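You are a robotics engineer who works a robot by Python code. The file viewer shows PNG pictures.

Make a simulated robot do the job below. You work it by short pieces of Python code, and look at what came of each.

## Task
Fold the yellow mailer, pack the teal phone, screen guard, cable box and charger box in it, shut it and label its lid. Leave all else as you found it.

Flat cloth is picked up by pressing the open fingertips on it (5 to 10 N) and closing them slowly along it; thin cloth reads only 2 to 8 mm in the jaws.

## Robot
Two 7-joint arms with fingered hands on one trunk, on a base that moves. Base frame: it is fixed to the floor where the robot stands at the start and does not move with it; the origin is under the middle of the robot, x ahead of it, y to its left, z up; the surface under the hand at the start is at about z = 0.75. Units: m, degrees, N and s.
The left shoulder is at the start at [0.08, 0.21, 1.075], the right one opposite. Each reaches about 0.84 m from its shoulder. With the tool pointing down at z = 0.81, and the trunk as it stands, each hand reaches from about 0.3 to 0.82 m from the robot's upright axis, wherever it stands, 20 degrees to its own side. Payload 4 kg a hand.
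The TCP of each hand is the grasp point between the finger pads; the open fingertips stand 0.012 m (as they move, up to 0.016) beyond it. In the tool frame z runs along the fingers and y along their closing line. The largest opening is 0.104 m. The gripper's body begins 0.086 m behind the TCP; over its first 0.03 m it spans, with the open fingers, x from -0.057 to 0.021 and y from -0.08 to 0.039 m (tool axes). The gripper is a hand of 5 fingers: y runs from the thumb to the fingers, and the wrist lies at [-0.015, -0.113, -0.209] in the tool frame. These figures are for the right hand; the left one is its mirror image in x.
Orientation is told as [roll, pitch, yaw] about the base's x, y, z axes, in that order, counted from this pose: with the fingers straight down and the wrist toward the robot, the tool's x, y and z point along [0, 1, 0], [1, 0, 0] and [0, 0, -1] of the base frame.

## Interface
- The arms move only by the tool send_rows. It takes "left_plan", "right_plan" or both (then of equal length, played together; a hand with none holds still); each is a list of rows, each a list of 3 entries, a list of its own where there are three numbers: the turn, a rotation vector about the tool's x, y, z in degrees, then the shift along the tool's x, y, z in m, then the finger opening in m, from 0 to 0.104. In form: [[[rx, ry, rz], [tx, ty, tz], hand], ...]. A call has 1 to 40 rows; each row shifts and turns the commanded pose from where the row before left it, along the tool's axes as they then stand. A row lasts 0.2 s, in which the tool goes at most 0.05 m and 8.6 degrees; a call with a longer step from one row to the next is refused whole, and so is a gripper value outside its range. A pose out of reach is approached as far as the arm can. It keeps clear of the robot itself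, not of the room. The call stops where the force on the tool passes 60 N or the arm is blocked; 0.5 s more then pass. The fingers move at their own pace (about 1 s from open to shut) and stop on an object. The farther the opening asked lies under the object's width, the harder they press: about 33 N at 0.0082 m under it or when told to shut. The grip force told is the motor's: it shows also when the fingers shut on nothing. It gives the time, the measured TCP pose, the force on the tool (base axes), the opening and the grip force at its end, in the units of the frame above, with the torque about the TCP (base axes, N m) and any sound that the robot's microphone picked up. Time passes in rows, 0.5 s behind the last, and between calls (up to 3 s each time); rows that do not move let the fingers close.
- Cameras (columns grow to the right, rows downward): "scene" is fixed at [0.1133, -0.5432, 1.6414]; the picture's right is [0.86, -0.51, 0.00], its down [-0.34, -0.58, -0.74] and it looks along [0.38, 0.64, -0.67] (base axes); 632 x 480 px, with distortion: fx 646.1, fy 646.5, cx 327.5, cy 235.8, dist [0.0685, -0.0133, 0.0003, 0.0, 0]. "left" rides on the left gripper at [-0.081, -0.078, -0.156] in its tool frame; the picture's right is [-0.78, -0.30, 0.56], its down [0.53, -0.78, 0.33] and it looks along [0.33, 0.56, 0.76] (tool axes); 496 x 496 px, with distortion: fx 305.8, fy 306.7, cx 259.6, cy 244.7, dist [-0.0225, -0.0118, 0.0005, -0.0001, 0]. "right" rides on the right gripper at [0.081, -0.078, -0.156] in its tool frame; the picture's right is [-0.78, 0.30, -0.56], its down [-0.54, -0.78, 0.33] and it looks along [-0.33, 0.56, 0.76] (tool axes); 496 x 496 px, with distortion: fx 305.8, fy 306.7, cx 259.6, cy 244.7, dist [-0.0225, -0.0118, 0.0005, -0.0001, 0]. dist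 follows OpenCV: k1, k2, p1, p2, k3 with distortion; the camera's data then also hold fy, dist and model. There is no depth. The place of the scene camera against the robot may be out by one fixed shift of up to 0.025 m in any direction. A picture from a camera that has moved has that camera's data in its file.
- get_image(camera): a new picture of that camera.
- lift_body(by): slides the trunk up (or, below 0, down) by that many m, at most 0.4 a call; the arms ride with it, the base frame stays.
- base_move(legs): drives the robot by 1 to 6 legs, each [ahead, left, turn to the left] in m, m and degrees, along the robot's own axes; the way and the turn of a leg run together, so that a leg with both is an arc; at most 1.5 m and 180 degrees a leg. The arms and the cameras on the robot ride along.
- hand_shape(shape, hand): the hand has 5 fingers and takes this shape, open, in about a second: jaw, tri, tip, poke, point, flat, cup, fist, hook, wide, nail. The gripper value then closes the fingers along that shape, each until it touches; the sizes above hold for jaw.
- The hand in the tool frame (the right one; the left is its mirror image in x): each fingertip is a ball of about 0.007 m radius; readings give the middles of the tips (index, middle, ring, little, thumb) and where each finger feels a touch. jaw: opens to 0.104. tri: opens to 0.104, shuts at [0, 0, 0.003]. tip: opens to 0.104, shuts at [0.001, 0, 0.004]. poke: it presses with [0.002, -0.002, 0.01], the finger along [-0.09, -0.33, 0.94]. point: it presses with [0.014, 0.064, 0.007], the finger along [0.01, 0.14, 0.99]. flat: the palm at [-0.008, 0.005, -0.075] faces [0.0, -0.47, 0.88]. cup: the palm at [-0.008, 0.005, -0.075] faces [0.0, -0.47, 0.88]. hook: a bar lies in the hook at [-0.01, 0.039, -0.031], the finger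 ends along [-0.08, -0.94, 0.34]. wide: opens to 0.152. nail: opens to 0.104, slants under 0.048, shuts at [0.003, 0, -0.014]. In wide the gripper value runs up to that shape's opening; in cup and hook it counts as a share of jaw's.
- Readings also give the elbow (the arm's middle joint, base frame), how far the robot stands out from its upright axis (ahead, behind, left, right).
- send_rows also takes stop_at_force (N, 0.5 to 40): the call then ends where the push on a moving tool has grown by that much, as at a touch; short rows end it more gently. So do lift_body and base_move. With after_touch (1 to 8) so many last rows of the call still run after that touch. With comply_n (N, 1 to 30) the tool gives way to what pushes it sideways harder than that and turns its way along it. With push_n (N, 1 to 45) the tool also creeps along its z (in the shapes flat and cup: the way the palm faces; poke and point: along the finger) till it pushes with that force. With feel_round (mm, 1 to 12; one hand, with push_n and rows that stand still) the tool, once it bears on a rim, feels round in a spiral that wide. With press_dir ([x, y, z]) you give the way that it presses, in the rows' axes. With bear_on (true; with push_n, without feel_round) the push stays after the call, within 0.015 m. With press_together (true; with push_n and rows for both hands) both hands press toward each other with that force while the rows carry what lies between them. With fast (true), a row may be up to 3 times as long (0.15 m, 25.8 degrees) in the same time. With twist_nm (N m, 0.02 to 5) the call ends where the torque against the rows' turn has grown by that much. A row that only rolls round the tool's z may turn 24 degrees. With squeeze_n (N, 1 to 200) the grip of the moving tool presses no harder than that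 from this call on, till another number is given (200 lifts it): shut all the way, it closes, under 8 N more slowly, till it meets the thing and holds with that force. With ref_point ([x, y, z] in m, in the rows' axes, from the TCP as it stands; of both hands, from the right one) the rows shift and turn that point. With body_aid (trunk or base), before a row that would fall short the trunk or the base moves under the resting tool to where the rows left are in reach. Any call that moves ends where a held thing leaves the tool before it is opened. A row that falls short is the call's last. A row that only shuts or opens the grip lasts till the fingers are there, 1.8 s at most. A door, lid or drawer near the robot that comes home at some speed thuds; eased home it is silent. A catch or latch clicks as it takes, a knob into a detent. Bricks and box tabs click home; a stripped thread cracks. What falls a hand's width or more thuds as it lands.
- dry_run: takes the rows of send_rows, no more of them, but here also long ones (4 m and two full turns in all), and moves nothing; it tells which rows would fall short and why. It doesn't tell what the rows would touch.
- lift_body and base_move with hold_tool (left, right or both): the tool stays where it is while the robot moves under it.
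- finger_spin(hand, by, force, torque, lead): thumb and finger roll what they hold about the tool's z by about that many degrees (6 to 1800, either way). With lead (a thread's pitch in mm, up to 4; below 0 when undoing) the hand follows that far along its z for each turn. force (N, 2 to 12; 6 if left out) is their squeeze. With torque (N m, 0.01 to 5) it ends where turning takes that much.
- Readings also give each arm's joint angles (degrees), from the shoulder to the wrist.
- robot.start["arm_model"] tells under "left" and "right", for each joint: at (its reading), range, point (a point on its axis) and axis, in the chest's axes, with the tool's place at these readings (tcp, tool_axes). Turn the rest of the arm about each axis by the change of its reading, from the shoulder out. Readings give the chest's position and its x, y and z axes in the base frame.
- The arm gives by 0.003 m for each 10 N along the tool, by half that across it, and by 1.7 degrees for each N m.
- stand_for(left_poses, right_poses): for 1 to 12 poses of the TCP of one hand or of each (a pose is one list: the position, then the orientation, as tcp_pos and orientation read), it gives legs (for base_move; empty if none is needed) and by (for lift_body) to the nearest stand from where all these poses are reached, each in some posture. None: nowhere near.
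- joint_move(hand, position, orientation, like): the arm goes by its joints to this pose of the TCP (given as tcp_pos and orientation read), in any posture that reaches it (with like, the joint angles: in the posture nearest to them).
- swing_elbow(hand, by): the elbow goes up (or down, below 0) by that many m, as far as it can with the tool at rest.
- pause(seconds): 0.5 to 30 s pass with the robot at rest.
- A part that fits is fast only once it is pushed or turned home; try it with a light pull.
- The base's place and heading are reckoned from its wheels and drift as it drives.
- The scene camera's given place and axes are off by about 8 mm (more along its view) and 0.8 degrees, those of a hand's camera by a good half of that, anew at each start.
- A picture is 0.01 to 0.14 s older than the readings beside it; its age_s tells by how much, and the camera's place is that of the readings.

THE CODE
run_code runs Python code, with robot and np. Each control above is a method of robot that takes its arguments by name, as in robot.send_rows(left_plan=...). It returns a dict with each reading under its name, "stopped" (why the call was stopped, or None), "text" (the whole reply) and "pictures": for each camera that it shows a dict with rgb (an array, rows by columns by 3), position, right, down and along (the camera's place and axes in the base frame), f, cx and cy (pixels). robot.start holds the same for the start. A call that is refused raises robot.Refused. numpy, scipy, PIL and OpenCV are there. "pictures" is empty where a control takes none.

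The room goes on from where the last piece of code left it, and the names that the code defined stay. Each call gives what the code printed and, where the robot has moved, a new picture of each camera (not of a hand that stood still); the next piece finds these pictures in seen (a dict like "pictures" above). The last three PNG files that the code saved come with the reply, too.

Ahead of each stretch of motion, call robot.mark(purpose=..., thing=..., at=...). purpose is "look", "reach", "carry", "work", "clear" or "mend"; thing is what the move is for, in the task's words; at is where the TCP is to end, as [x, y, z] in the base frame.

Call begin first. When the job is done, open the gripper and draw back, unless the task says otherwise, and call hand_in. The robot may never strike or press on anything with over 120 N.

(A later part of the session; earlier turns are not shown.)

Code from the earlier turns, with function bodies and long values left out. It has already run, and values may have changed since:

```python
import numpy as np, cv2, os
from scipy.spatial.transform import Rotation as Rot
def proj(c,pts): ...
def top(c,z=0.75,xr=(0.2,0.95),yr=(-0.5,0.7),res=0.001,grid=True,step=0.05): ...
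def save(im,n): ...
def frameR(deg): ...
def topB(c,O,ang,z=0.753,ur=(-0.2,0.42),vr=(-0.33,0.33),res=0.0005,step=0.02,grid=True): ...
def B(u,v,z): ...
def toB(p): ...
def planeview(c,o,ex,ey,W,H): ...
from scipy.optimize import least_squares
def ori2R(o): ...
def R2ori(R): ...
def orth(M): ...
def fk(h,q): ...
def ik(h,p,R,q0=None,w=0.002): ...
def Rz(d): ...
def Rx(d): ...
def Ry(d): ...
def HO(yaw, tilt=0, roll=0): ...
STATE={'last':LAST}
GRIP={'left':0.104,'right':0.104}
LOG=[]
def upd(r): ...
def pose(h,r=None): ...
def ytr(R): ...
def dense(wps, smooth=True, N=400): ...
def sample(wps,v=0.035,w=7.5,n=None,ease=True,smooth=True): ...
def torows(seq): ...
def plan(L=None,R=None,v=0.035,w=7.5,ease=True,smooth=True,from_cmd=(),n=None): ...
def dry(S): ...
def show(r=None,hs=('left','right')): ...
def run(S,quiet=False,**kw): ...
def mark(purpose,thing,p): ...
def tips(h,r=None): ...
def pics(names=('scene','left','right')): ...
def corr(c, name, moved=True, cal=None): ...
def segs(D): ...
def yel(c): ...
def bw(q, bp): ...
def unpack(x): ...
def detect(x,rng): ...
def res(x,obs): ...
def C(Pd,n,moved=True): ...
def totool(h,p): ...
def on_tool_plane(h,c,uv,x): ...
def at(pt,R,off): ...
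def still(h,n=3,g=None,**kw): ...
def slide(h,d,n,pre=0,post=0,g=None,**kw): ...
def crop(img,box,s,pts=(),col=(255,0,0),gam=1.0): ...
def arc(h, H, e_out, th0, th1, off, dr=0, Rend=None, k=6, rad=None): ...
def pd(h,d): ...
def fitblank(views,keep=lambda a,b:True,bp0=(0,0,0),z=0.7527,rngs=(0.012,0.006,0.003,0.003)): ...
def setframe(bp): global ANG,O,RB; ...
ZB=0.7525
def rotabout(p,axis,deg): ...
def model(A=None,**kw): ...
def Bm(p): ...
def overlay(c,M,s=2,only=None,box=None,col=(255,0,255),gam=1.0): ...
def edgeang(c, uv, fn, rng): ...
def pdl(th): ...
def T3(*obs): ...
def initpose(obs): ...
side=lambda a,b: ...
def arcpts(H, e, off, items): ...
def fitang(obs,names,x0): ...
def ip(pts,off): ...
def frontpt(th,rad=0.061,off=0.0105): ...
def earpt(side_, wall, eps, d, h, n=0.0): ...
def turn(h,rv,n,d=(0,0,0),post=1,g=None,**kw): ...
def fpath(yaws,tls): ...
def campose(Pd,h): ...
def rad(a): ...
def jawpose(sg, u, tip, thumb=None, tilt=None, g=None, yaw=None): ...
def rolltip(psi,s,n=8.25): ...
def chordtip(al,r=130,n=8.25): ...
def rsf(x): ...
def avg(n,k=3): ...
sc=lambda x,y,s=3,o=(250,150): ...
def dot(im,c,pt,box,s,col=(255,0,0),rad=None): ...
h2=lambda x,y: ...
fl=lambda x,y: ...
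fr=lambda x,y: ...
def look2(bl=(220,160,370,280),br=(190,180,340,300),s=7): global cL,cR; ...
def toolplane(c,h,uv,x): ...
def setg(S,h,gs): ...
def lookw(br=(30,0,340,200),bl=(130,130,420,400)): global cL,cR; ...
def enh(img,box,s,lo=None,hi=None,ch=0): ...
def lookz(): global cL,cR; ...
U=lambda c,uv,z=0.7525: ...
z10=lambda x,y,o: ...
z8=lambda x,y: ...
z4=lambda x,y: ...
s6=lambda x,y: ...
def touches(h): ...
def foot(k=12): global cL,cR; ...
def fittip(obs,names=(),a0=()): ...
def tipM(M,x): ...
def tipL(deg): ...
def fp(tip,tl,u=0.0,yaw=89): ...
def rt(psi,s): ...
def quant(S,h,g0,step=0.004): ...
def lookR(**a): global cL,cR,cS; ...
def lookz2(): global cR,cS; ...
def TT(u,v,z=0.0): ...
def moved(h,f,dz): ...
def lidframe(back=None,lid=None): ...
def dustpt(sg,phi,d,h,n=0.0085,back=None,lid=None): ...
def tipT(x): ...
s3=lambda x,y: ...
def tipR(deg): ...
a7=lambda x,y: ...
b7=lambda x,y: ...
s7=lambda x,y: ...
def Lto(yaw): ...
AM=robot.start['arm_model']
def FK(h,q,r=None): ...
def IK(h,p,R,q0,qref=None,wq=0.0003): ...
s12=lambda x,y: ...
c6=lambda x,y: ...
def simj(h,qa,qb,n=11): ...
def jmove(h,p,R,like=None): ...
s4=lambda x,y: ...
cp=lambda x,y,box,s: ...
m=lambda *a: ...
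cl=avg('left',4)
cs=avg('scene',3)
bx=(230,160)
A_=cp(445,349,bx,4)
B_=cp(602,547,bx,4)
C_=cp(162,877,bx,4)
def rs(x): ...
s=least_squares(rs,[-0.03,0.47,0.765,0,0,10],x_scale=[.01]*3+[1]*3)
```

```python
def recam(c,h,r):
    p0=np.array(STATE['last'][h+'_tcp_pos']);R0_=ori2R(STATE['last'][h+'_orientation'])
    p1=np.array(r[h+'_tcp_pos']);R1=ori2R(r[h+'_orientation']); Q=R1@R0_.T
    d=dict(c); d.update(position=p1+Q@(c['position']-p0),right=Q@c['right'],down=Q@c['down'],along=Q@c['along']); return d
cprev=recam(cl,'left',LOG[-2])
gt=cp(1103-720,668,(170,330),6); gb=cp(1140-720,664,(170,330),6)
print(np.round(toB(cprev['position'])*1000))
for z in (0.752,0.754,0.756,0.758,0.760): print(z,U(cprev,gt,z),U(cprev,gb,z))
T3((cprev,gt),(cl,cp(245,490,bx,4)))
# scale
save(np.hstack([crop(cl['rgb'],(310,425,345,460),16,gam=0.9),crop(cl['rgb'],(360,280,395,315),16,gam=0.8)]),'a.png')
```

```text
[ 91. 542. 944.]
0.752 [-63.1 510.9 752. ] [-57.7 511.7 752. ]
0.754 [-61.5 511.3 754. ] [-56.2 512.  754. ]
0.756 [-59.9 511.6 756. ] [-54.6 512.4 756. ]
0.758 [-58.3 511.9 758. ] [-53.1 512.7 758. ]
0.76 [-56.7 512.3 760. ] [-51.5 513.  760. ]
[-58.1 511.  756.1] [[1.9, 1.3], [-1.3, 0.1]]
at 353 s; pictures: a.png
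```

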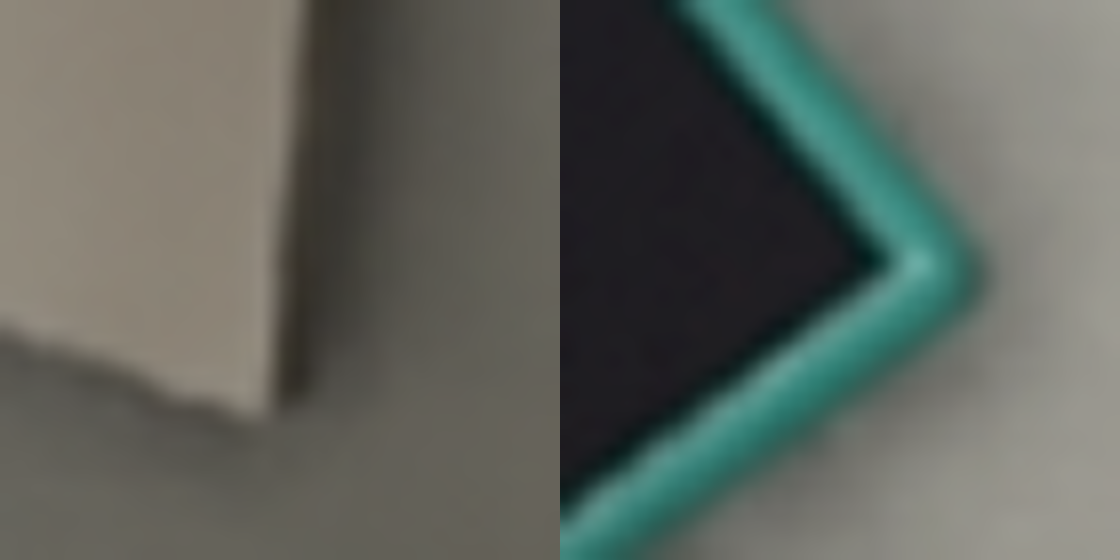

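```python
cph=np.array([-65.4,466.5]); aph=np.array([0.981,-0.195]); nph=np.array([0.195,0.981])
tg=cph+27*aph
mark('mend','teal phone',m(*tg,765))
r=upd(robot.hand_shape(shape='tri',hand='left')); LOG.append(r); show(r,('left',)); GRIP['left']=r['left_grip_width']
print(r['left_fingertips'])
cl_old=cl
S=plan(L=[(m(*tg,830),HO(78.8),0.092),(m(*tg,787),HO(78.8),0.092)],v=0.03); setg(S,'left',lambda i:0.092)
r=run(S); print(r['left_fingertips'])
cl=avg('left',3); save(crop(cl['rgb'],(100,130,450,480),3,gam=0.75),'a.png')
```

```text
t 353.6 stopped: None
left p [-52.6 431.2 892.6] ytr [70.9  0.8  2.3] F [-0.9 -0.6  0. ] M [0.   0.01 0.02] g 0.0962 0.1 q [  6   9   4 113 -31 -96  41] elb [-0.33  0.24  0.93]
[[-0.0084, 0.0557, 0.0041], [0.0089, 0.0549, 0.0053], [0.0248, -0.0081, -0.0525], [0.0374, -0.0095, -0.0559], [0.0002, -0.0586, 0.0023]]
t 355.5 stopped: None
left p [-39.1 459.1 789.2] ytr [78.3 -0.  -0.1] F [-0.6 -0.1  0. ] M [ 0.    0.01 -0.01] g 0.0931 0.1 q [  8   6   6  95 -31 -79  56] elb [-0.35  0.24  0.92]
   >> left joints allow a turn about the tool's z of: [240.0, -150.0]
[[-0.0078, 0.0531, 0.0041], [0.009, 0.0527, 0.0038], [0.0259, -0.0066, -0.0554], [0.0358, -0.0088, -0.0621], [0.0, -0.0543, 0.0034]]
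at 355 s; pictures: scene, left, a.png
```

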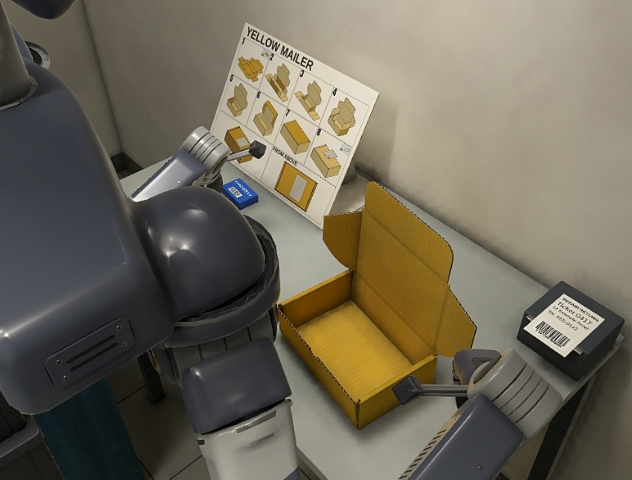

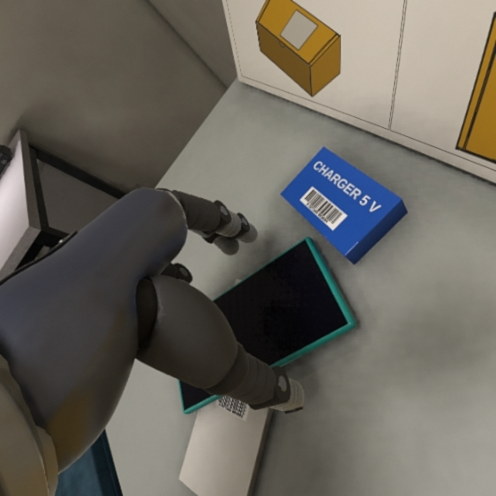

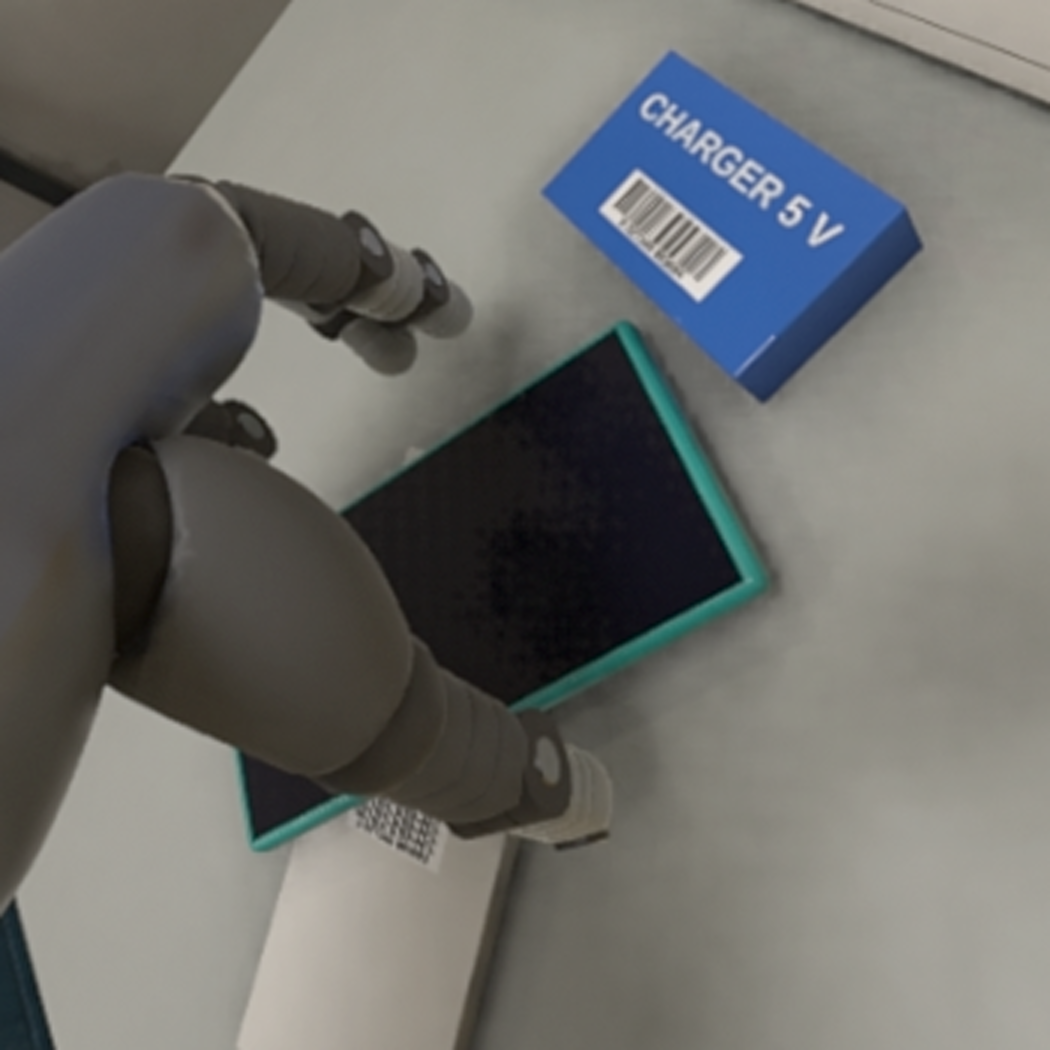

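```python
b2=(100,130)
PA=T3((cl_old,A_),(cl,cp(615,331,b2,3)));PB=T3((cl_old,B_),(cl,cp(742,581,b2,3)));PC=T3((cl_old,C_),(cl,cp(254,839,b2,3)))
G1=T3((cl_old,cp(245,490,bx,4)),(cl,cp(409,448,b2,3)),(cprev,gt))
print([U(cl,cp(*q,b2,3),0.766)[:2] for q in ((615,331),(742,581),(254,839))],U(cl,cp(409,448,b2,3),0.7585))
print('guard right edge top',[U(cl,cp(*q,b2,3),0.7585)[:2] for q in ((503,845),(455,1048))],'bottom',[U(cl,cp(*q,b2,3),0.752)[:2] for q in ((519,845),(471,1048))])
print('charger',T3((cl_old,cp(713,238,bx,4)),(cl,cp(924,246,b2,3))),T3((cl_old,cp(695,206,bx,4)),(cl,cp(904,207,b2,3))))
print(np.round(tips('left')*1000,1))
```

```text
[  7.6 477.9 776.8] [[0.0, 0.1], [-0.0, -0.1]]
[ -4.6 419.4 774.2] [[-0.1, -0.0], [0.1, 0.1]]
[-135.1  445.9  772.7] [[-0.1, -0.2], [0.2, 0.3]]
[-58.4 510.9 755.9] [[-1.3, 0.4], [0.1, -0.4], [1.8, 1.3]]
[array([  6.4, 485.2]), array([ -6.1, 422.1]), array([-141.5,  449.4])] [-57.5 508.7 758.5]
guard right edge top [array([-83.5, 413.9]), array([-114.3,  388.3])] bottom [array([-83.8, 413.5]), array([-115.5,  387.4])]
[ 65.2 451.1 762.4] [[-0.1, 0.4], [0.3, -0.6]]
[ 64.7 450.2 781.9] [[-0.4, 0.7], [0.8, -1.0]]
charger [0.06516283 0.45110764 0.76239261] [0.06465609 0.45022611 0.78188806]
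[[-20.7 509.5 785.1]
 [-37.2 512.5 785.4]
 [-65.9 457.9 844.6]
 [-76.  457.7 851.2]
 [-50.1 405.9 785.8]]
at 355 s; pictures: none, as the robot has not moved
```

```python
S=plan(L=[(m(-41.7,462.5,776),HO(78.7),0.084),(m(-41.9,462.7,763.5),HO(78.7),0.084)],v=0.007); setg(S,'left',lambda i:0.084)
r=run(S,stop_at_force=3.0); print(r.get('left_touch'),np.round(tips('left')*1000,1))
if not r['stopped']:
    r=still('left',1,g=0.0,squeeze_n=20); print(r.get('left_touch'),r['left_fingertips'])
cl=avg('left',3); save(crop(cl['rgb'],(100,130,450,480),3,gam=0.75),'a.png')
```

```text
t 357.2 stopped: None
left p [-40.5 463.8 762. ] ytr [78.8  0.2  0.1] F [-0.9 -0.3  1.7] M [0.11 0.   0.  ] g 0.085 0.0 q [  8   5   7  90 -32 -74  58] elb [-0.35  0.24  0.92]
   >> left_touch: [-, [0.0113, 0.0499, 0.0115], -, -, -]
   >> left joints allow a turn about the tool's z of: [230.0, -140.0]
[None, [0.0113, 0.0499, 0.0115], None, None, None] [[-22.3 510.5 759.1]
 [-40.3 512.8 758. ]
 [-67.8 461.4 818.5]
 [-78.5 462.4 823.5]
 [-50.4 413.4 759.1]]
t 358.3 stopped: None
left p [-40.7 465.  762.4] ytr [78.8  0.3  0.1] F [0.1 0.6 3.8] M [ 0.18  0.04 -0.01] g 0.0678 0.1 q [  8   5   7  90 -32 -74  58] elb [-0.35  0.24  0.92]
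   >> left_mean force: [-0.05, 0.23, 2.24]
   >> left_touch: [[-0.0087, 0.0323, 0.003], [0.0107, 0.0382, 0.0108], -, -, [-0.0007, -0.0384, 0.0034]]
   >> right_mean force: [0.19, -0.02, 0.08]
   >> left joints allow a turn about the tool's z of: [230.0, -140.0]
[[-0.0087, 0.0323, 0.003], [0.0107, 0.0382, 0.0108], None, None, [-0.0007, -0.0384, 0.0034]] [[-0.0094, 0.0391, 0.0034], [0.0093, 0.0392, 0.0043], [0.0264, -0.0074, -0.0565], [0.0371, -0.0085, -0.0615], [-0.0001, -0.0449, 0.0035]]
at 358 s; pictures: scene, left, a.png
```

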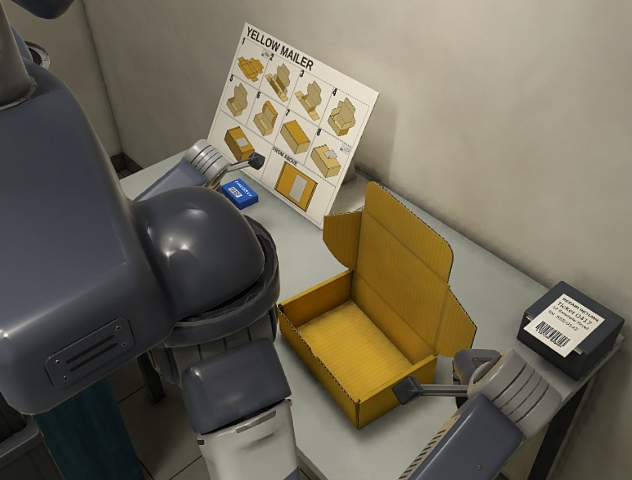

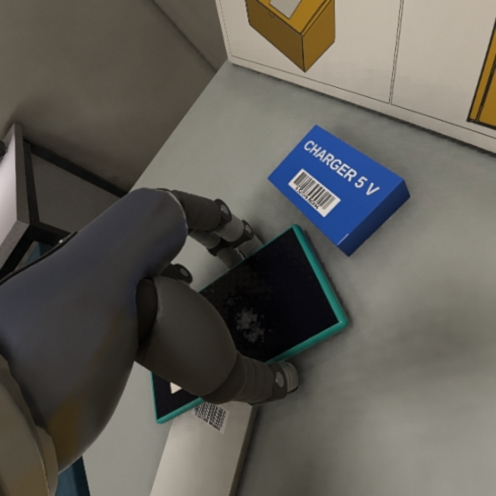

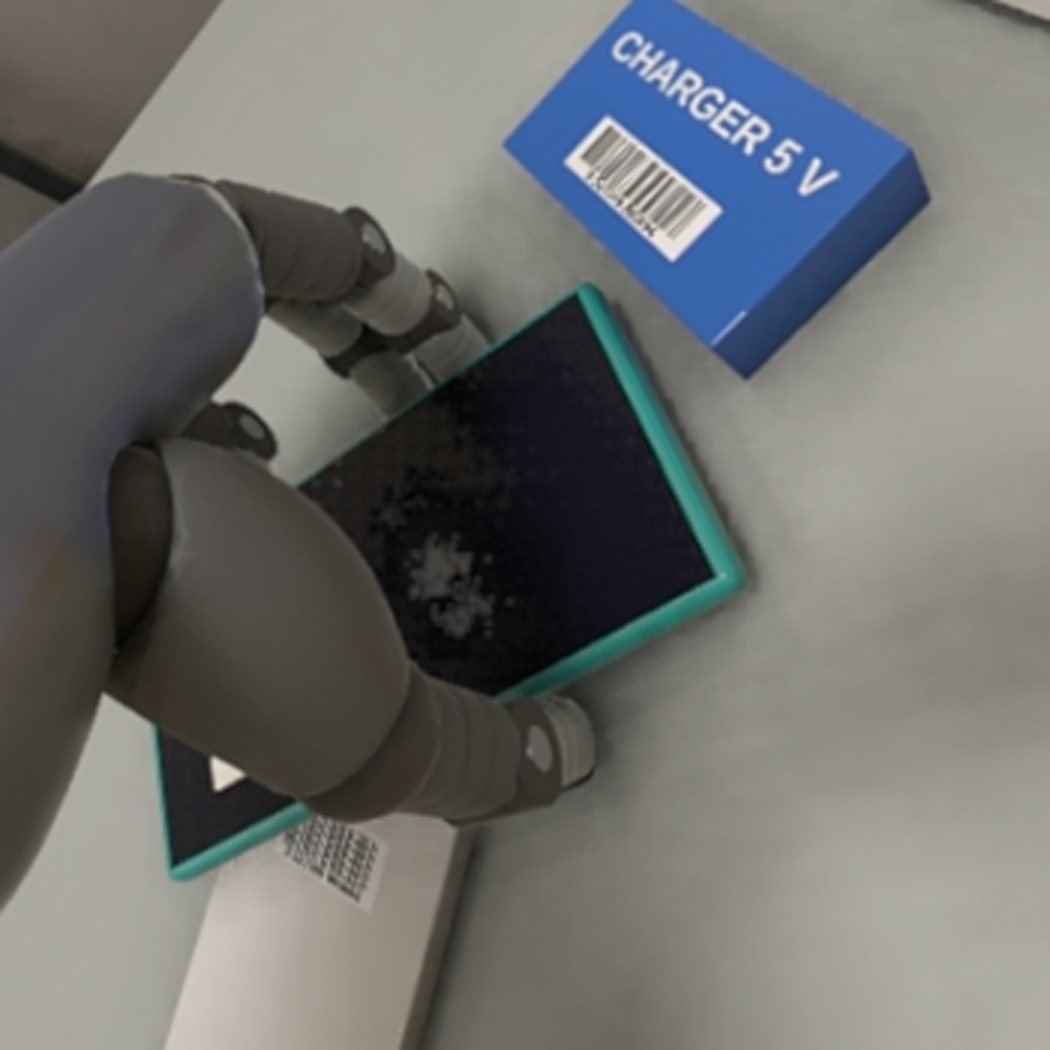

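```python
r=still('left',2,g=0.0,squeeze_n=20); print(r.get('left_touch'),r['left_fingertips'])
```

```text
t 359.2 stopped: None
left p [-41.2 464.8 761.5] ytr [78.8  0.1  0.1] F [0.  0.7 3.7] M [0.07 0.05 0.03] g 0.0627 20.1 q [  8   5   7  90 -32 -74  58] elb [-0.35  0.24  0.92]
   >> left_mean force: [0.15, 0.71, 2.78]
   >> left_touch: [[-0.0096, 0.0329, 0.0037], [0.009, 0.0339, 0.0046], -, -, [-0.0001, -0.0381, 0.0026]]
   >> right_mean force: [0.2, -0.13, -0.1]
   >> left joints allow a turn about the tool's z of: [230.0, -140.0]
[[-0.0096, 0.0329, 0.0037], [0.009, 0.0339, 0.0046], None, None, [-0.0001, -0.0381, 0.0026]] [[-0.0084, 0.0368, 0.0042], [0.009, 0.037, 0.0027], [0.0256, -0.0068, -0.0598], [0.0355, -0.0077, -0.0654], [0.0, -0.0416, 0.0032]]
at 359 s; pictures: scene, left
```

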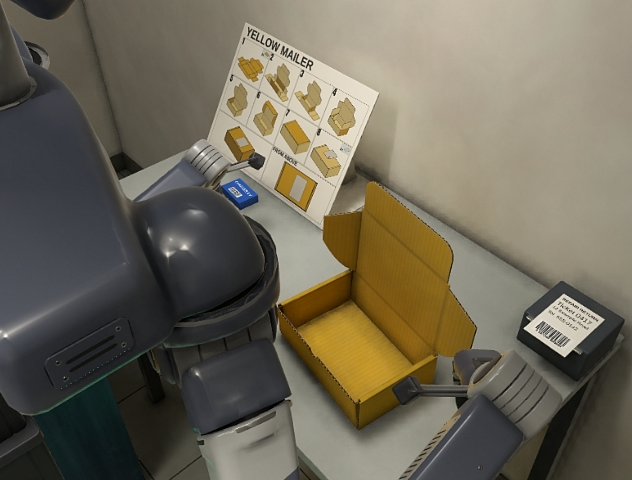

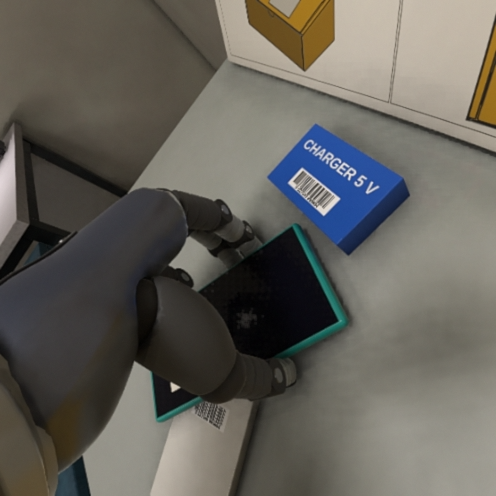

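```python
p,R=pose('left')
mark('mend','teal phone',p+m(0,0,22))
r=run(plan(L=[(p+m(0,0,22),HO(78.8))],v=0.008)); print(r.get('left_touch'),r['left_fingertips'])
cl=avg('left',3); save(crop(cl['rgb'],(100,130,450,480),3,gam=0.75),'a.png')
```

```text
t 360.4 stopped: None
left p [-41.  466.5 782.8] ytr [78.6 -0.   0.1] F [-0.6  0.4 -1.5] M [ 0.02 -0.03 -0.02] g 0.0624 20.3 q [  8   6   7  94 -31 -78  56] elb [-0.35  0.24  0.92]
   >> left_touch: [[-0.009, 0.033, 0.0032], [0.008, 0.0332, 0.0041], -, -, [0.0002, -0.0367, 0.0034]]
   >> left joints allow a turn about the tool's z of: [240.0, -140.0]
[[-0.009, 0.033, 0.0032], [0.008, 0.0332, 0.0041], None, None, [0.0002, -0.0367, 0.0034]] [[-0.0084, 0.0368, 0.0042], [0.01, 0.0367, 0.0038], [0.0244, -0.0046, -0.0665], [0.0368, -0.0052, -0.0716], [0.0, -0.0416, 0.0032]]
at 360 s; pictures: scene, left, a.png
```

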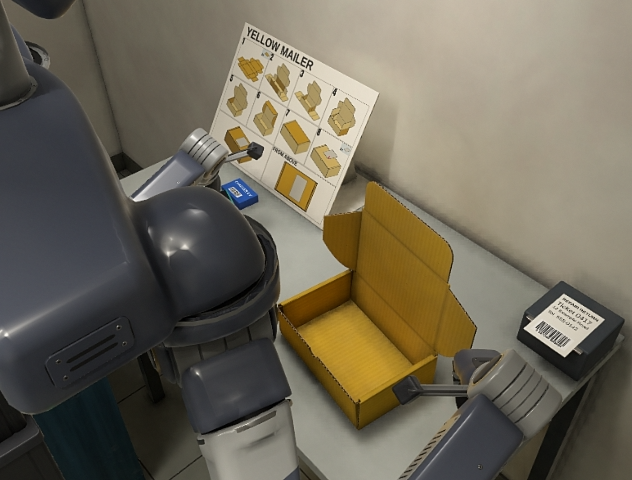

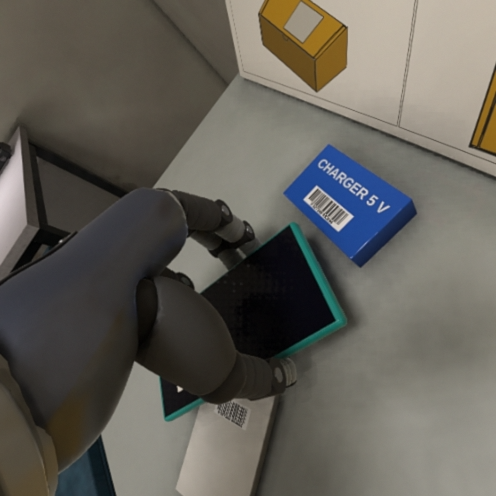

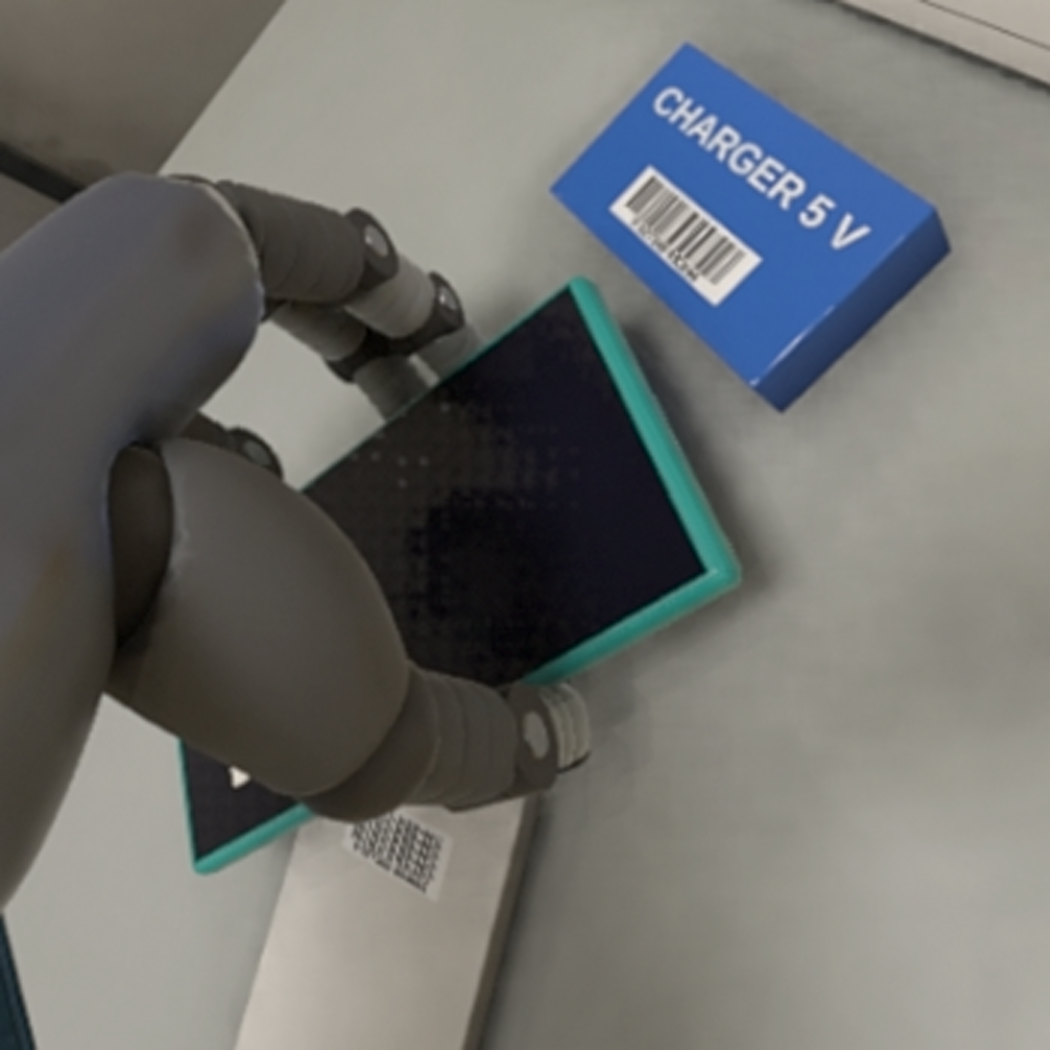

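```python
def fitphone(c,A_,B_,C_,x0=(0.025,0,0,0,0,0)):
    p,R=pose('left')
    def rs(x):
        Rp=Rot.from_euler('xyz',x[3:6],degrees=True).as_matrix(); L,W=0.1365,0.0635
        pts=np.array([[-L/2,W/2,0],[-L/2,-W/2,0],[L/2,-W/2,0]])@Rp.T+x[:3]
        w=Bm(p+pts@R.T)
        return np.r_[(proj(c,w)-np.array([A_,B_,C_])).ravel(),x[3]*0.2]
    s=least_squares(rs,x0,x_scale=[.01]*3+[1]*3); print(np.round(s.x[:3]*1000,1),np.round(s.x[3:],1),np.round(s.fun,1)); return s.x
fitphone(cl,cp(577,293,b2,3),cp(716,576,b2,3),cp(172,866,b2,3));
x=fitphone(cl,cp(568,286,b2,3),cp(707,571,b2,3),cp(197,860,b2,3))
```

```text
[24.3 -5.3 -5.7] [-0.4  0.2 -0.4] [ 0.  -0.  -0.  -0.   0.   0.  -0.1]
[24.4 -4.7 -3.7] [-0.6 -3.9 -0.4] [ 0.  -0.  -0.  -0.   0.   0.  -0.1]
at 360 s; pictures: none, as the robot has not moved
```

```python
S=plan(L=[(m(-46,385,802),HO(56,0,1)),(m(-50,260,850),HO(26,0,2)),(m(-45,135,870),HO(5,0,3)),(m(-14,12,868),HO(0,0,3)),(m(4,-22,835),HO(0,0,3)),(m(5,-24,800),HO(0,0,3)),(m(5,-24,774),HO(0,0,3))],v=0.026,w=6)
d=robot.dry_run(left_plan=torows(S['left'])); print(len(S['left']),d['text'])
if 'every row is in reach' in d['text']:
    mark('carry','teal phone',m(5,-24,763))
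    r=run(S); print(r.get('left_touch'))
```

```text
26 every row is in reach
left fingertips at the last pose, as now bent (base frame): [[0.542, -0.011, 0.772], [0.54, 0.007, 0.773], [0.498, 0.016, 0.843], [0.497, 0.028, 0.849], [0.462, -0.008, 0.773]]
t 366.3 stopped: None
left p [  3.6 -26.  775.7] ytr [0.  0.2 2.5] F [-0.3  1.  -2.4] M [-0.01  0.02  0.  ] g 0.0617 20.2 q [-32  17 -29  82 -23 -76  54] elb [-0.29  0.22  0.93]
   >> left_touch: [[-0.009, 0.0337, 0.0036], [0.0094, 0.0318, 0.0045], -, -, [-0.0025, -0.0373, 0.0026]]
   >> left joints allow a turn about the tool's z of: [170.0, -110.0]
[[-0.009, 0.0337, 0.0036], [0.0094, 0.0318, 0.0045], None, None, [-0.0025, -0.0373, 0.0026]]
at 366 s; pictures: scene, left
```

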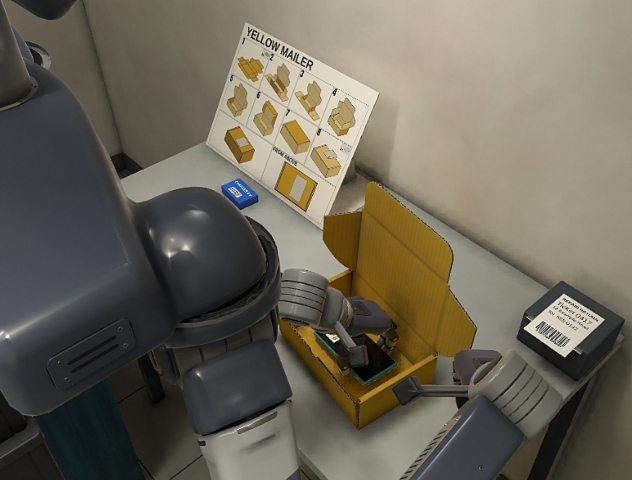

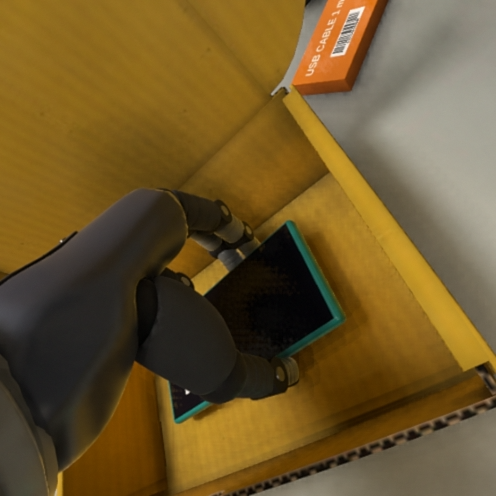

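```python
p,R=pose('left')
dn=[float(x) for x in R.T@np.array([0.0002,0.0003,-0.003])]; upv=[float(x) for x in R.T@np.array([0,0,0.002])]
rows=[[[0,0,0],dn,0.0]]*6+[[[0,0,0],upv,0.0]]
r=upd(robot.send_rows(left_plan=rows,stop_at_force=3.0,after_touch=1)); LOG.append(r); show(r,('left',))
```

```text
t 368.7 stopped: None
left p [  6.3 -23.9 766.2] ytr [0.  0.2 2.5] F [-0.  -0.7 -1.2] M [-0.04  0.01  0.  ] g 0.0618 19.8 q [-32  17 -29  80 -23 -74  55] elb [-0.29  0.22  0.94]
   >> left_touch: [[-0.009, 0.0329, 0.0041], [0.0081, 0.0321, 0.004], -, -, [0.0005, -0.0379, 0.0025]]
   >> left joints allow a turn about the tool's z of: [170.0, -100.0]
   >> a touch in row 6; it went on from row 7
at 369 s; pictures: scene, left
```

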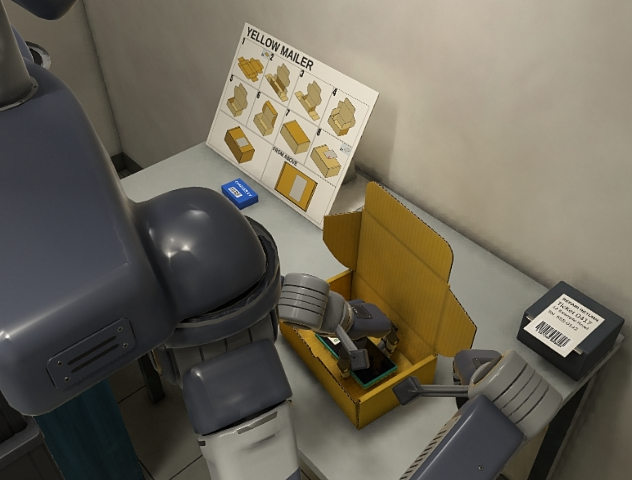

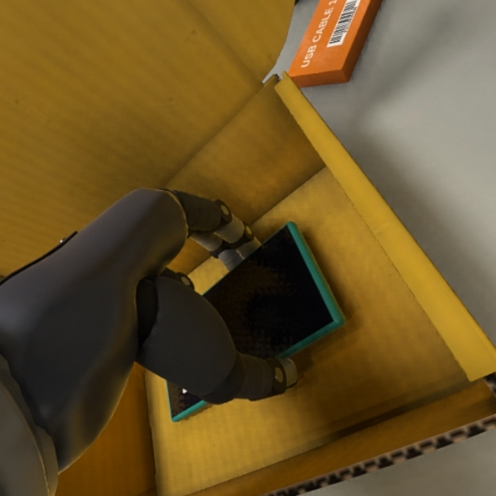

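```python
p,R=pose('left')
gc=np.array([-96.5,440.0])
q0=np.array(STATE['last']['left_joint angles'])
for yw in (-50.4,129.6):
    for qq in (q0,[8,5,7,90,-32,-74,58]):
        print(yw,[np.round(x,3) for x in IK('left',m(*gc,762),HO(yw),np.array(qq,float))])
    S=plan(L=[(p+m(0,0,50),HO(0)),(m(-10,10,865),HO(0)),(m(-55,140,875),HO(yw*0.2)),(m(-90,380,840),HO(yw*0.85)),(m(*gc,787),HO(yw))],v=0.045,w=8)
    print(robot.dry_run(left_plan=torows(S['left']))['text'])
print(AM['left']['range'])
```

```text
-50.4 [array([  40.172,   16.219,   10.417,   77.435,   33.057, -104.166,
       -103.254]), np.float64(0.001)]
-50.4 [array([-82.104, -38.418,  95.038,  77.448,  75.726, -77.669, -84.615]), np.float64(0.001)]
every row is in reach
left fingertips at the last pose, as now bent (base frame): [[0.392, 0.421, 0.785], [0.403, 0.432, 0.785], [0.388, 0.473, 0.855], [0.396, 0.482, 0.86], [0.343, 0.483, 0.786]]
129.6 [array([   4.022,   11.823,    7.488,   82.515,  -37.354, -105.319,
        103.526]), np.float64(0.0)]
129.6 [array([   1.919,   11.888,   10.048,   82.517,  -37.945, -105.051,
        103.165]), np.float64(0.0)]
every row is in reach
left fingertips at the last pose, as now bent (base frame): [[0.353, 0.485, 0.785], [0.342, 0.474, 0.785], [0.357, 0.432, 0.855], [0.349, 0.423, 0.86], [0.402, 0.423, 0.786]]
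[[-107.0, 107.0], [-66.0, 124.0], [-147.0, 147.0], [2.0, 147.0], [-164.0, 164.0], [-115.0, 115.0], [-172.0, 172.0]]
at 369 s; pictures: scene
```

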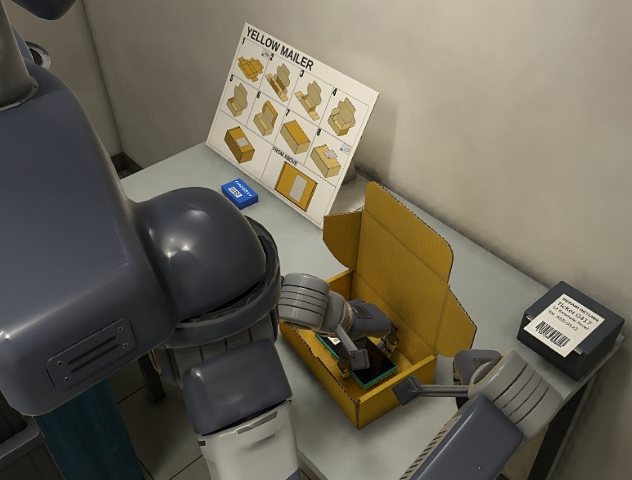

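```python
def simS(S,h,q0=None,every=1):
    q=np.array(STATE['last'][h+'_joint angles'] if q0 is None else q0,float); out=[]
    for i,(p_,R_,g_) in enumerate(S[h]):
        q2,e=IK(h,p_,R_,q); 
        if i%every==0: print(i,np.round(p_*1000),ytr(R_),np.round(q2).astype(int),round(e,3),'step',round(abs(q2-q).max()))
        q=q2
    return q
for yw in (-50.4,129.6):
    S=plan(L=[(p+m(0,0,50),HO(0)),(m(-10,10,865),HO(0)),(m(-50,140,875),HO(yw*0.15)),(m(-75,380,840),HO(yw*0.75)),(m(*gc,787),HO(yw))],v=0.045,w=8)
    simS(S,'left',every=2); print()
```

```text
0 [  6. -24. 766.] [0.  0.2 2.5] [-32  17 -29  80 -23 -73  54] 0.0 step 0
2 [  4. -20. 832.] [ 0. -0.  0.] [-30  18 -28  91 -19 -83  49] 0.0 step 7
4 [-25.  48. 871.] [-2.6 -0.   0. ] [-23   8 -24 110 -18 -86  33] 0.0 step 10
6 [-49. 134. 875.] [-7.2 -0.   0. ] [-14  -5 -14 122  -8 -81  10] 0.0 step 12
8 [-59. 223. 871.] [-17.6  -0.    0. ] [ -2  -9   4 124  17 -82 -25] 0.0 step 18
10 [-66. 311. 858.] [-28.3  -0.    0. ] [ 10   0  17 114  33 -95 -55] 0.0 step 14
12 [-79. 395. 833.] [-40.6  -0.    0. ] [  22   12   23   97   34 -108  -83] 0.0 step 14
14 [-96. 440. 787.] [-50.4  -0.    0. ] [  31   18   23   81   29 -110 -103] 0.0 step 7

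0 [  6. -24. 766.] [0.  0.2 2.5] [-32  17 -29  80 -23 -73  54] 0.0 step 0
2 [  5. -21. 831.] [ 0. -0.  0.] [-30  18 -28  91 -19 -82  49] 0.0 step 7
4 [-23.  45. 870.] [ 5.8 -0.   0. ] [-26  10 -25 107 -23 -91  44] 0.0 step 7
6 [-48. 128. 875.] [17.4 -0.   0. ] [-21   0 -20 118 -28 -92  43] 0.0 step 5
8 [-56. 190. 874.] [32.8 -0.   0. ] [-17  -4 -17 121 -31 -94  49] 0.0 step 3
10 [-61. 244. 869.] [48.3 -0.   0. ] [-13  -4 -13 120 -34 -97  55] 0.0 step 3
12 [-65. 293. 862.] [63.8 -0.   0. ] [  -9   -2   -9  117  -36 -100   62] 0.0 step 3
14 [-69. 336. 853.] [79.3 -0.   0. ] [  -5    1   -5  112  -37 -103   69] 0.0 step 4
16 [-74. 374. 842.] [94.8 -0.   0. ] [  -2    5   -2  106  -39 -106   77] 0.0 step 4
18 [-82. 407. 824.] [110.2  -0.    0. ] [   1    9    2   98  -39 -109   86] 0.0 step 5
20 [-94. 434. 795.] [125.7  -0.    0. ] [   4   12    6   89  -38 -109   98] 0.0 step 6
at 369 s; pictures: none, as the robot has not moved
```

```python
mark('clear','teal phone',p+m(0,0,50))
r=still('left',1,g=0.080); print(r.get('left_touch'))
p,R=pose('left'); yw=129.6
S=plan(L=[(p+m(0,0,50),HO(0)),(m(-10,10,865),HO(2)),(m(-50,140,875),HO(yw*0.17)),(m(-75,380,840),HO(yw*0.77)),(m(*gc,785),HO(yw))],v=0.045,w=8)
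setg(S,'left',lambda i:0.080)
mark('reach','screen guard',m(*gc,762))
r=run(S)
cl=avg('left',3); save(crop(cl['rgb'],(100,130,450,480),3,gam=0.85),'a.png')
```

```text
t 370.2 stopped: None
left p [  7.2 -22.9 766.1] ytr [0.  0.1 2.6] F [-0.2  0.5  0.4] M [-0.02  0.01 -0.01] g 0.0789 0.1 q [-32  17 -29  80 -23 -74  55] elb [-0.29  0.22  0.94]
   >> left_mean force: [0.08, 0.09, -0.59]
   >> right_mean force: [-0.11, -0.08, -0.17]
   >> left joints allow a turn about the tool's z of: [170.0, -100.0]
None
t 374.8 stopped: None
left p [-97.8 440.  787.3] ytr [129.9  -0.   -0.3] F [ 0.4  0.1 -0.2] M [ 0.02  0.01 -0.02] g 0.0789 0.1 q [   4   12    7   88  -38 -110  101] elb [-0.31  0.24  0.93]
   >> left joints allow a turn about the tool's z of: [190.0, -120.0]
at 375 s; pictures: scene, left, a.png
```

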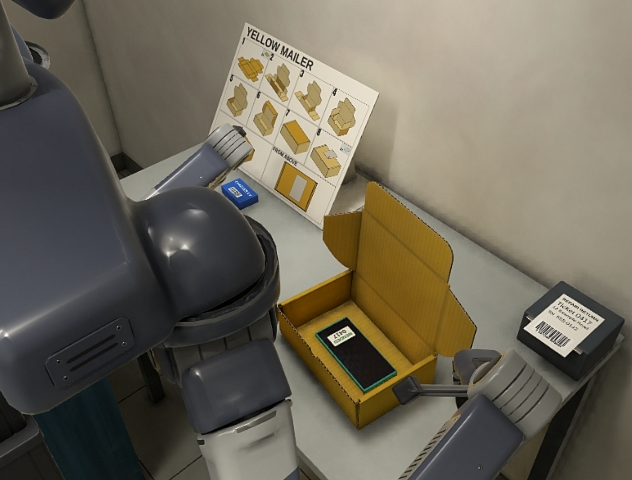

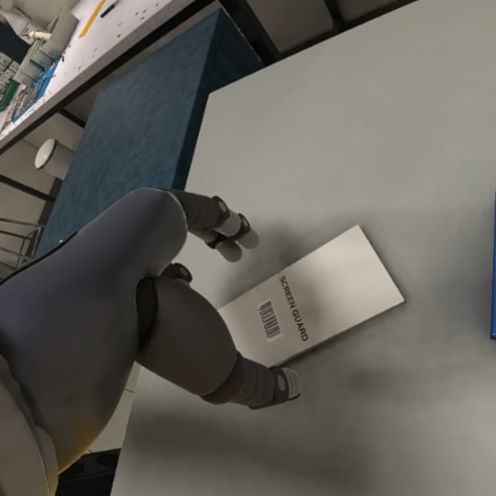

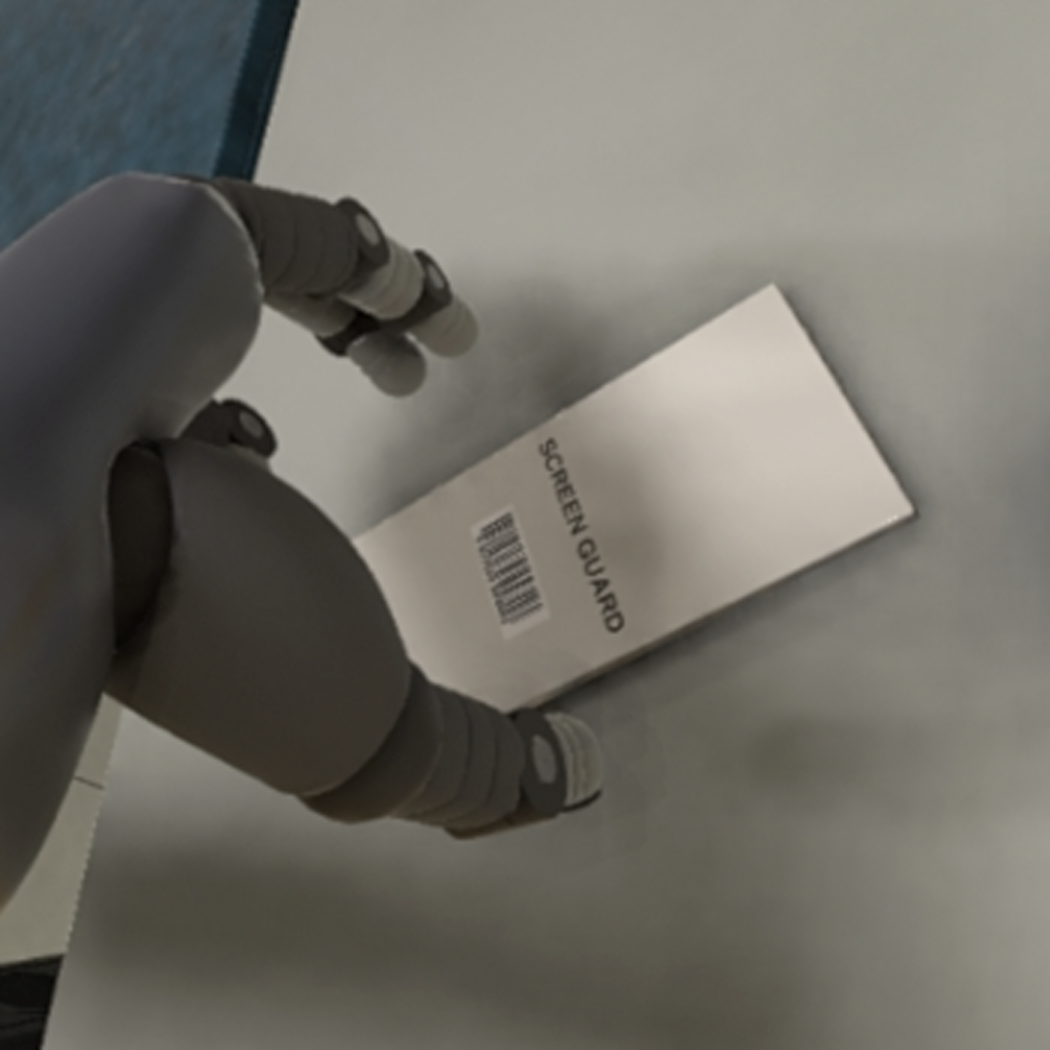

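```python
g1,g4,gl,gr=[U(cl,cp(*q,b2,3),0.7585)[:2] for q in ((772,284),(914,511),(360,539),(520,704))]
print(g1,g4,gl,gr,np.linalg.norm(g1-g4))
a1=(g1-gl)/np.linalg.norm(g1-gl);a2=(g4-gr)/np.linalg.norm(g4-gr); print(np.degrees(np.arctan2(*a1[::-1])),np.degrees(np.arctan2(*a2[::-1])))
ag=(a1+a2)/np.linalg.norm(a1+a2); gc=(g1+g4)/2-74.5*ag; print(gc)
print(np.round(tips('left')*1000,1))
T3((cl,cp(772,284,b2,3)),(cl_old,cp(245,490,bx,4)),(cprev,gt));
```

```text
[-56.8 507.3] [-20.6 463.1] [-153.   429.7] [-92.8 405.6] 57.13212756409478
38.89148060086295 38.5337771318634
[-96.83179686 438.60660783]
[[-120.8  481.2  783.6]
 [-133.6  470.5  782.6]
 [-113.7  418.4  842.3]
 [-121.2  409.3  849.4]
 [ -67.1  403.6  784.6]]
[-58.4 510.3 755.4] [[0.1, -2.3], [-0.8, 0.8], [2.3, 2.3]]
at 375 s; pictures: none, as the robot has not moved
```

```python
S=plan(L=[(m(-97.2,438.9,770),HO(128.8,0.7)),(m(-97.2,438.9,763),HO(128.8,0.7))],v=0.012,ease=False); setg(S,'left',lambda i:0.072)
r=run(S,quiet=True)
r=slide('left',[0,0,-0.007],5,stop_at_force=7.0); print(r.get('left_touch'),np.round(tips('left')*1000,1))
r=still('left',1,g=0.0,squeeze_n=9,push_n=8); print(r.get('left_touch'),r['left_fingertips'])
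```

```text
t 377.3 stopped: stopped in row 5 (left hand): the force on the tool changed by as much as was asked; the commanded pose now lies on the row's line, as far along as the tool got
left p [-98.1 437.7 762.5] ytr [ 1.287e+02  6.000e-01 -1.000e-01] F [1.4 0.2 1.6] M [ 0.09  0.06 -0.04] g 0.0711 0.0 q [   4   11    6   84  -38 -106  104] elb [-0.32  0.24  0.93]
   >> left_touch: [-, [0.0121, 0.0427, 0.0124], -, -, -]
   >> left joints allow a turn about the tool's z of: [200.0, -110.0]
   >> stopped in row 5 (left hand): the force on the tool changed by as much as was asked; the commanded pose now lies on the row's line, as far along as the tool got
[None, [0.0121, 0.0427, 0.0124], None, None, None] [[-117.2  476.3  758.9]
 [-132.1  466.3  758.7]
 [-114.   416.2  817.5]
 [-120.1  407.9  824.7]
 [ -69.8  403.3  758.5]]
t 378.6 stopped: None
left p [-98.3 437.6 762.4] ytr [ 1.287e+02  7.000e-01 -1.000e-01] F [-1.6  1.2  8.1] M [-0.05  0.06 -0.02] g 0.0548 2.6 q [   4   11    6   84  -38 -106  104] elb [-0.32  0.24  0.93]
   >> left_touch: [-, [0.0106, 0.0311, 0.0108], -, -, [-0.003, -0.0406, 0.0103]]
   >> left joints allow a turn about the tool's z of: [200.0, -110.0]
[None, [0.0106, 0.0311, 0.0108], None, None, [-0.003, -0.0406, 0.0103]] [[-0.0083, 0.0343, 0.0036], [0.0094, 0.033, 0.0037], [0.0258, -0.0063, -0.0551], [0.0357, -0.0088, -0.0624], [0.0002, -0.0386, 0.0034]]
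at 379 s; pictures: scene, left
```

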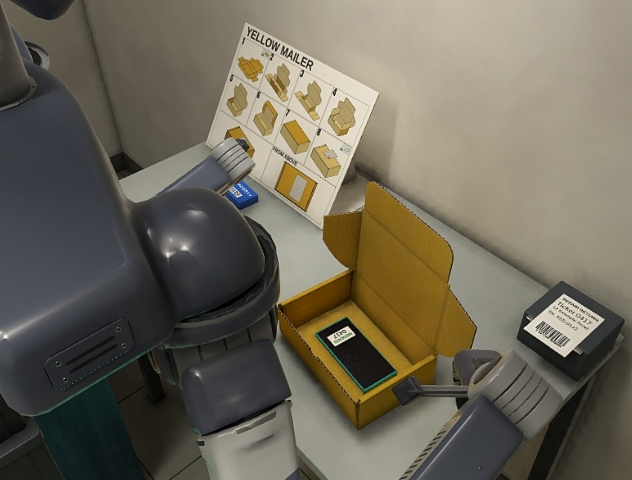

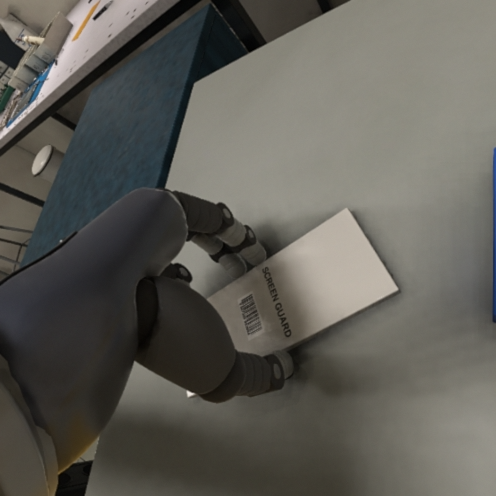

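```python
r=still('left',2,g=0.0,squeeze_n=9); print(r.get('left_touch'),r['left_fingertips'])
cl=avg('left',3); save(crop(cl['rgb'],(150,190,420,430),4,gam=0.85),'a.png')
```

```text
t 379.5 stopped: None
left p [-97.5 436.7 761.5] ytr [128.7   0.3  -0.2] F [ 0.  -1.1  6.6] M [-0.11 -0.15  0.02] g 0.0517 8.7 q [   4   11    6   84  -37 -105  104] elb [-0.32  0.24  0.93]
   >> left_mean force: [0.24, -0.41, 7.03]
   >> left_touch: [[-0.009, 0.0264, 0.0064], [0.0093, 0.0275, 0.0056], -, -, [-0.0009, -0.0345, 0.0071]]
   >> right_mean force: [-0.12, -0.33, -0.09]
   >> left joints allow a turn about the tool's z of: [200.0, -110.0]
[[-0.009, 0.0264, 0.0064], [0.0093, 0.0275, 0.0056], None, None, [-0.0009, -0.0345, 0.0071]] [[-0.0079, 0.0314, 0.0036], [0.0089, 0.0309, 0.0035], [0.0253, -0.0069, -0.0613], [0.0358, -0.0076, -0.0666], [0.0002, -0.0376, 0.0034]]
at 380 s; pictures: scene, left, a.png
```

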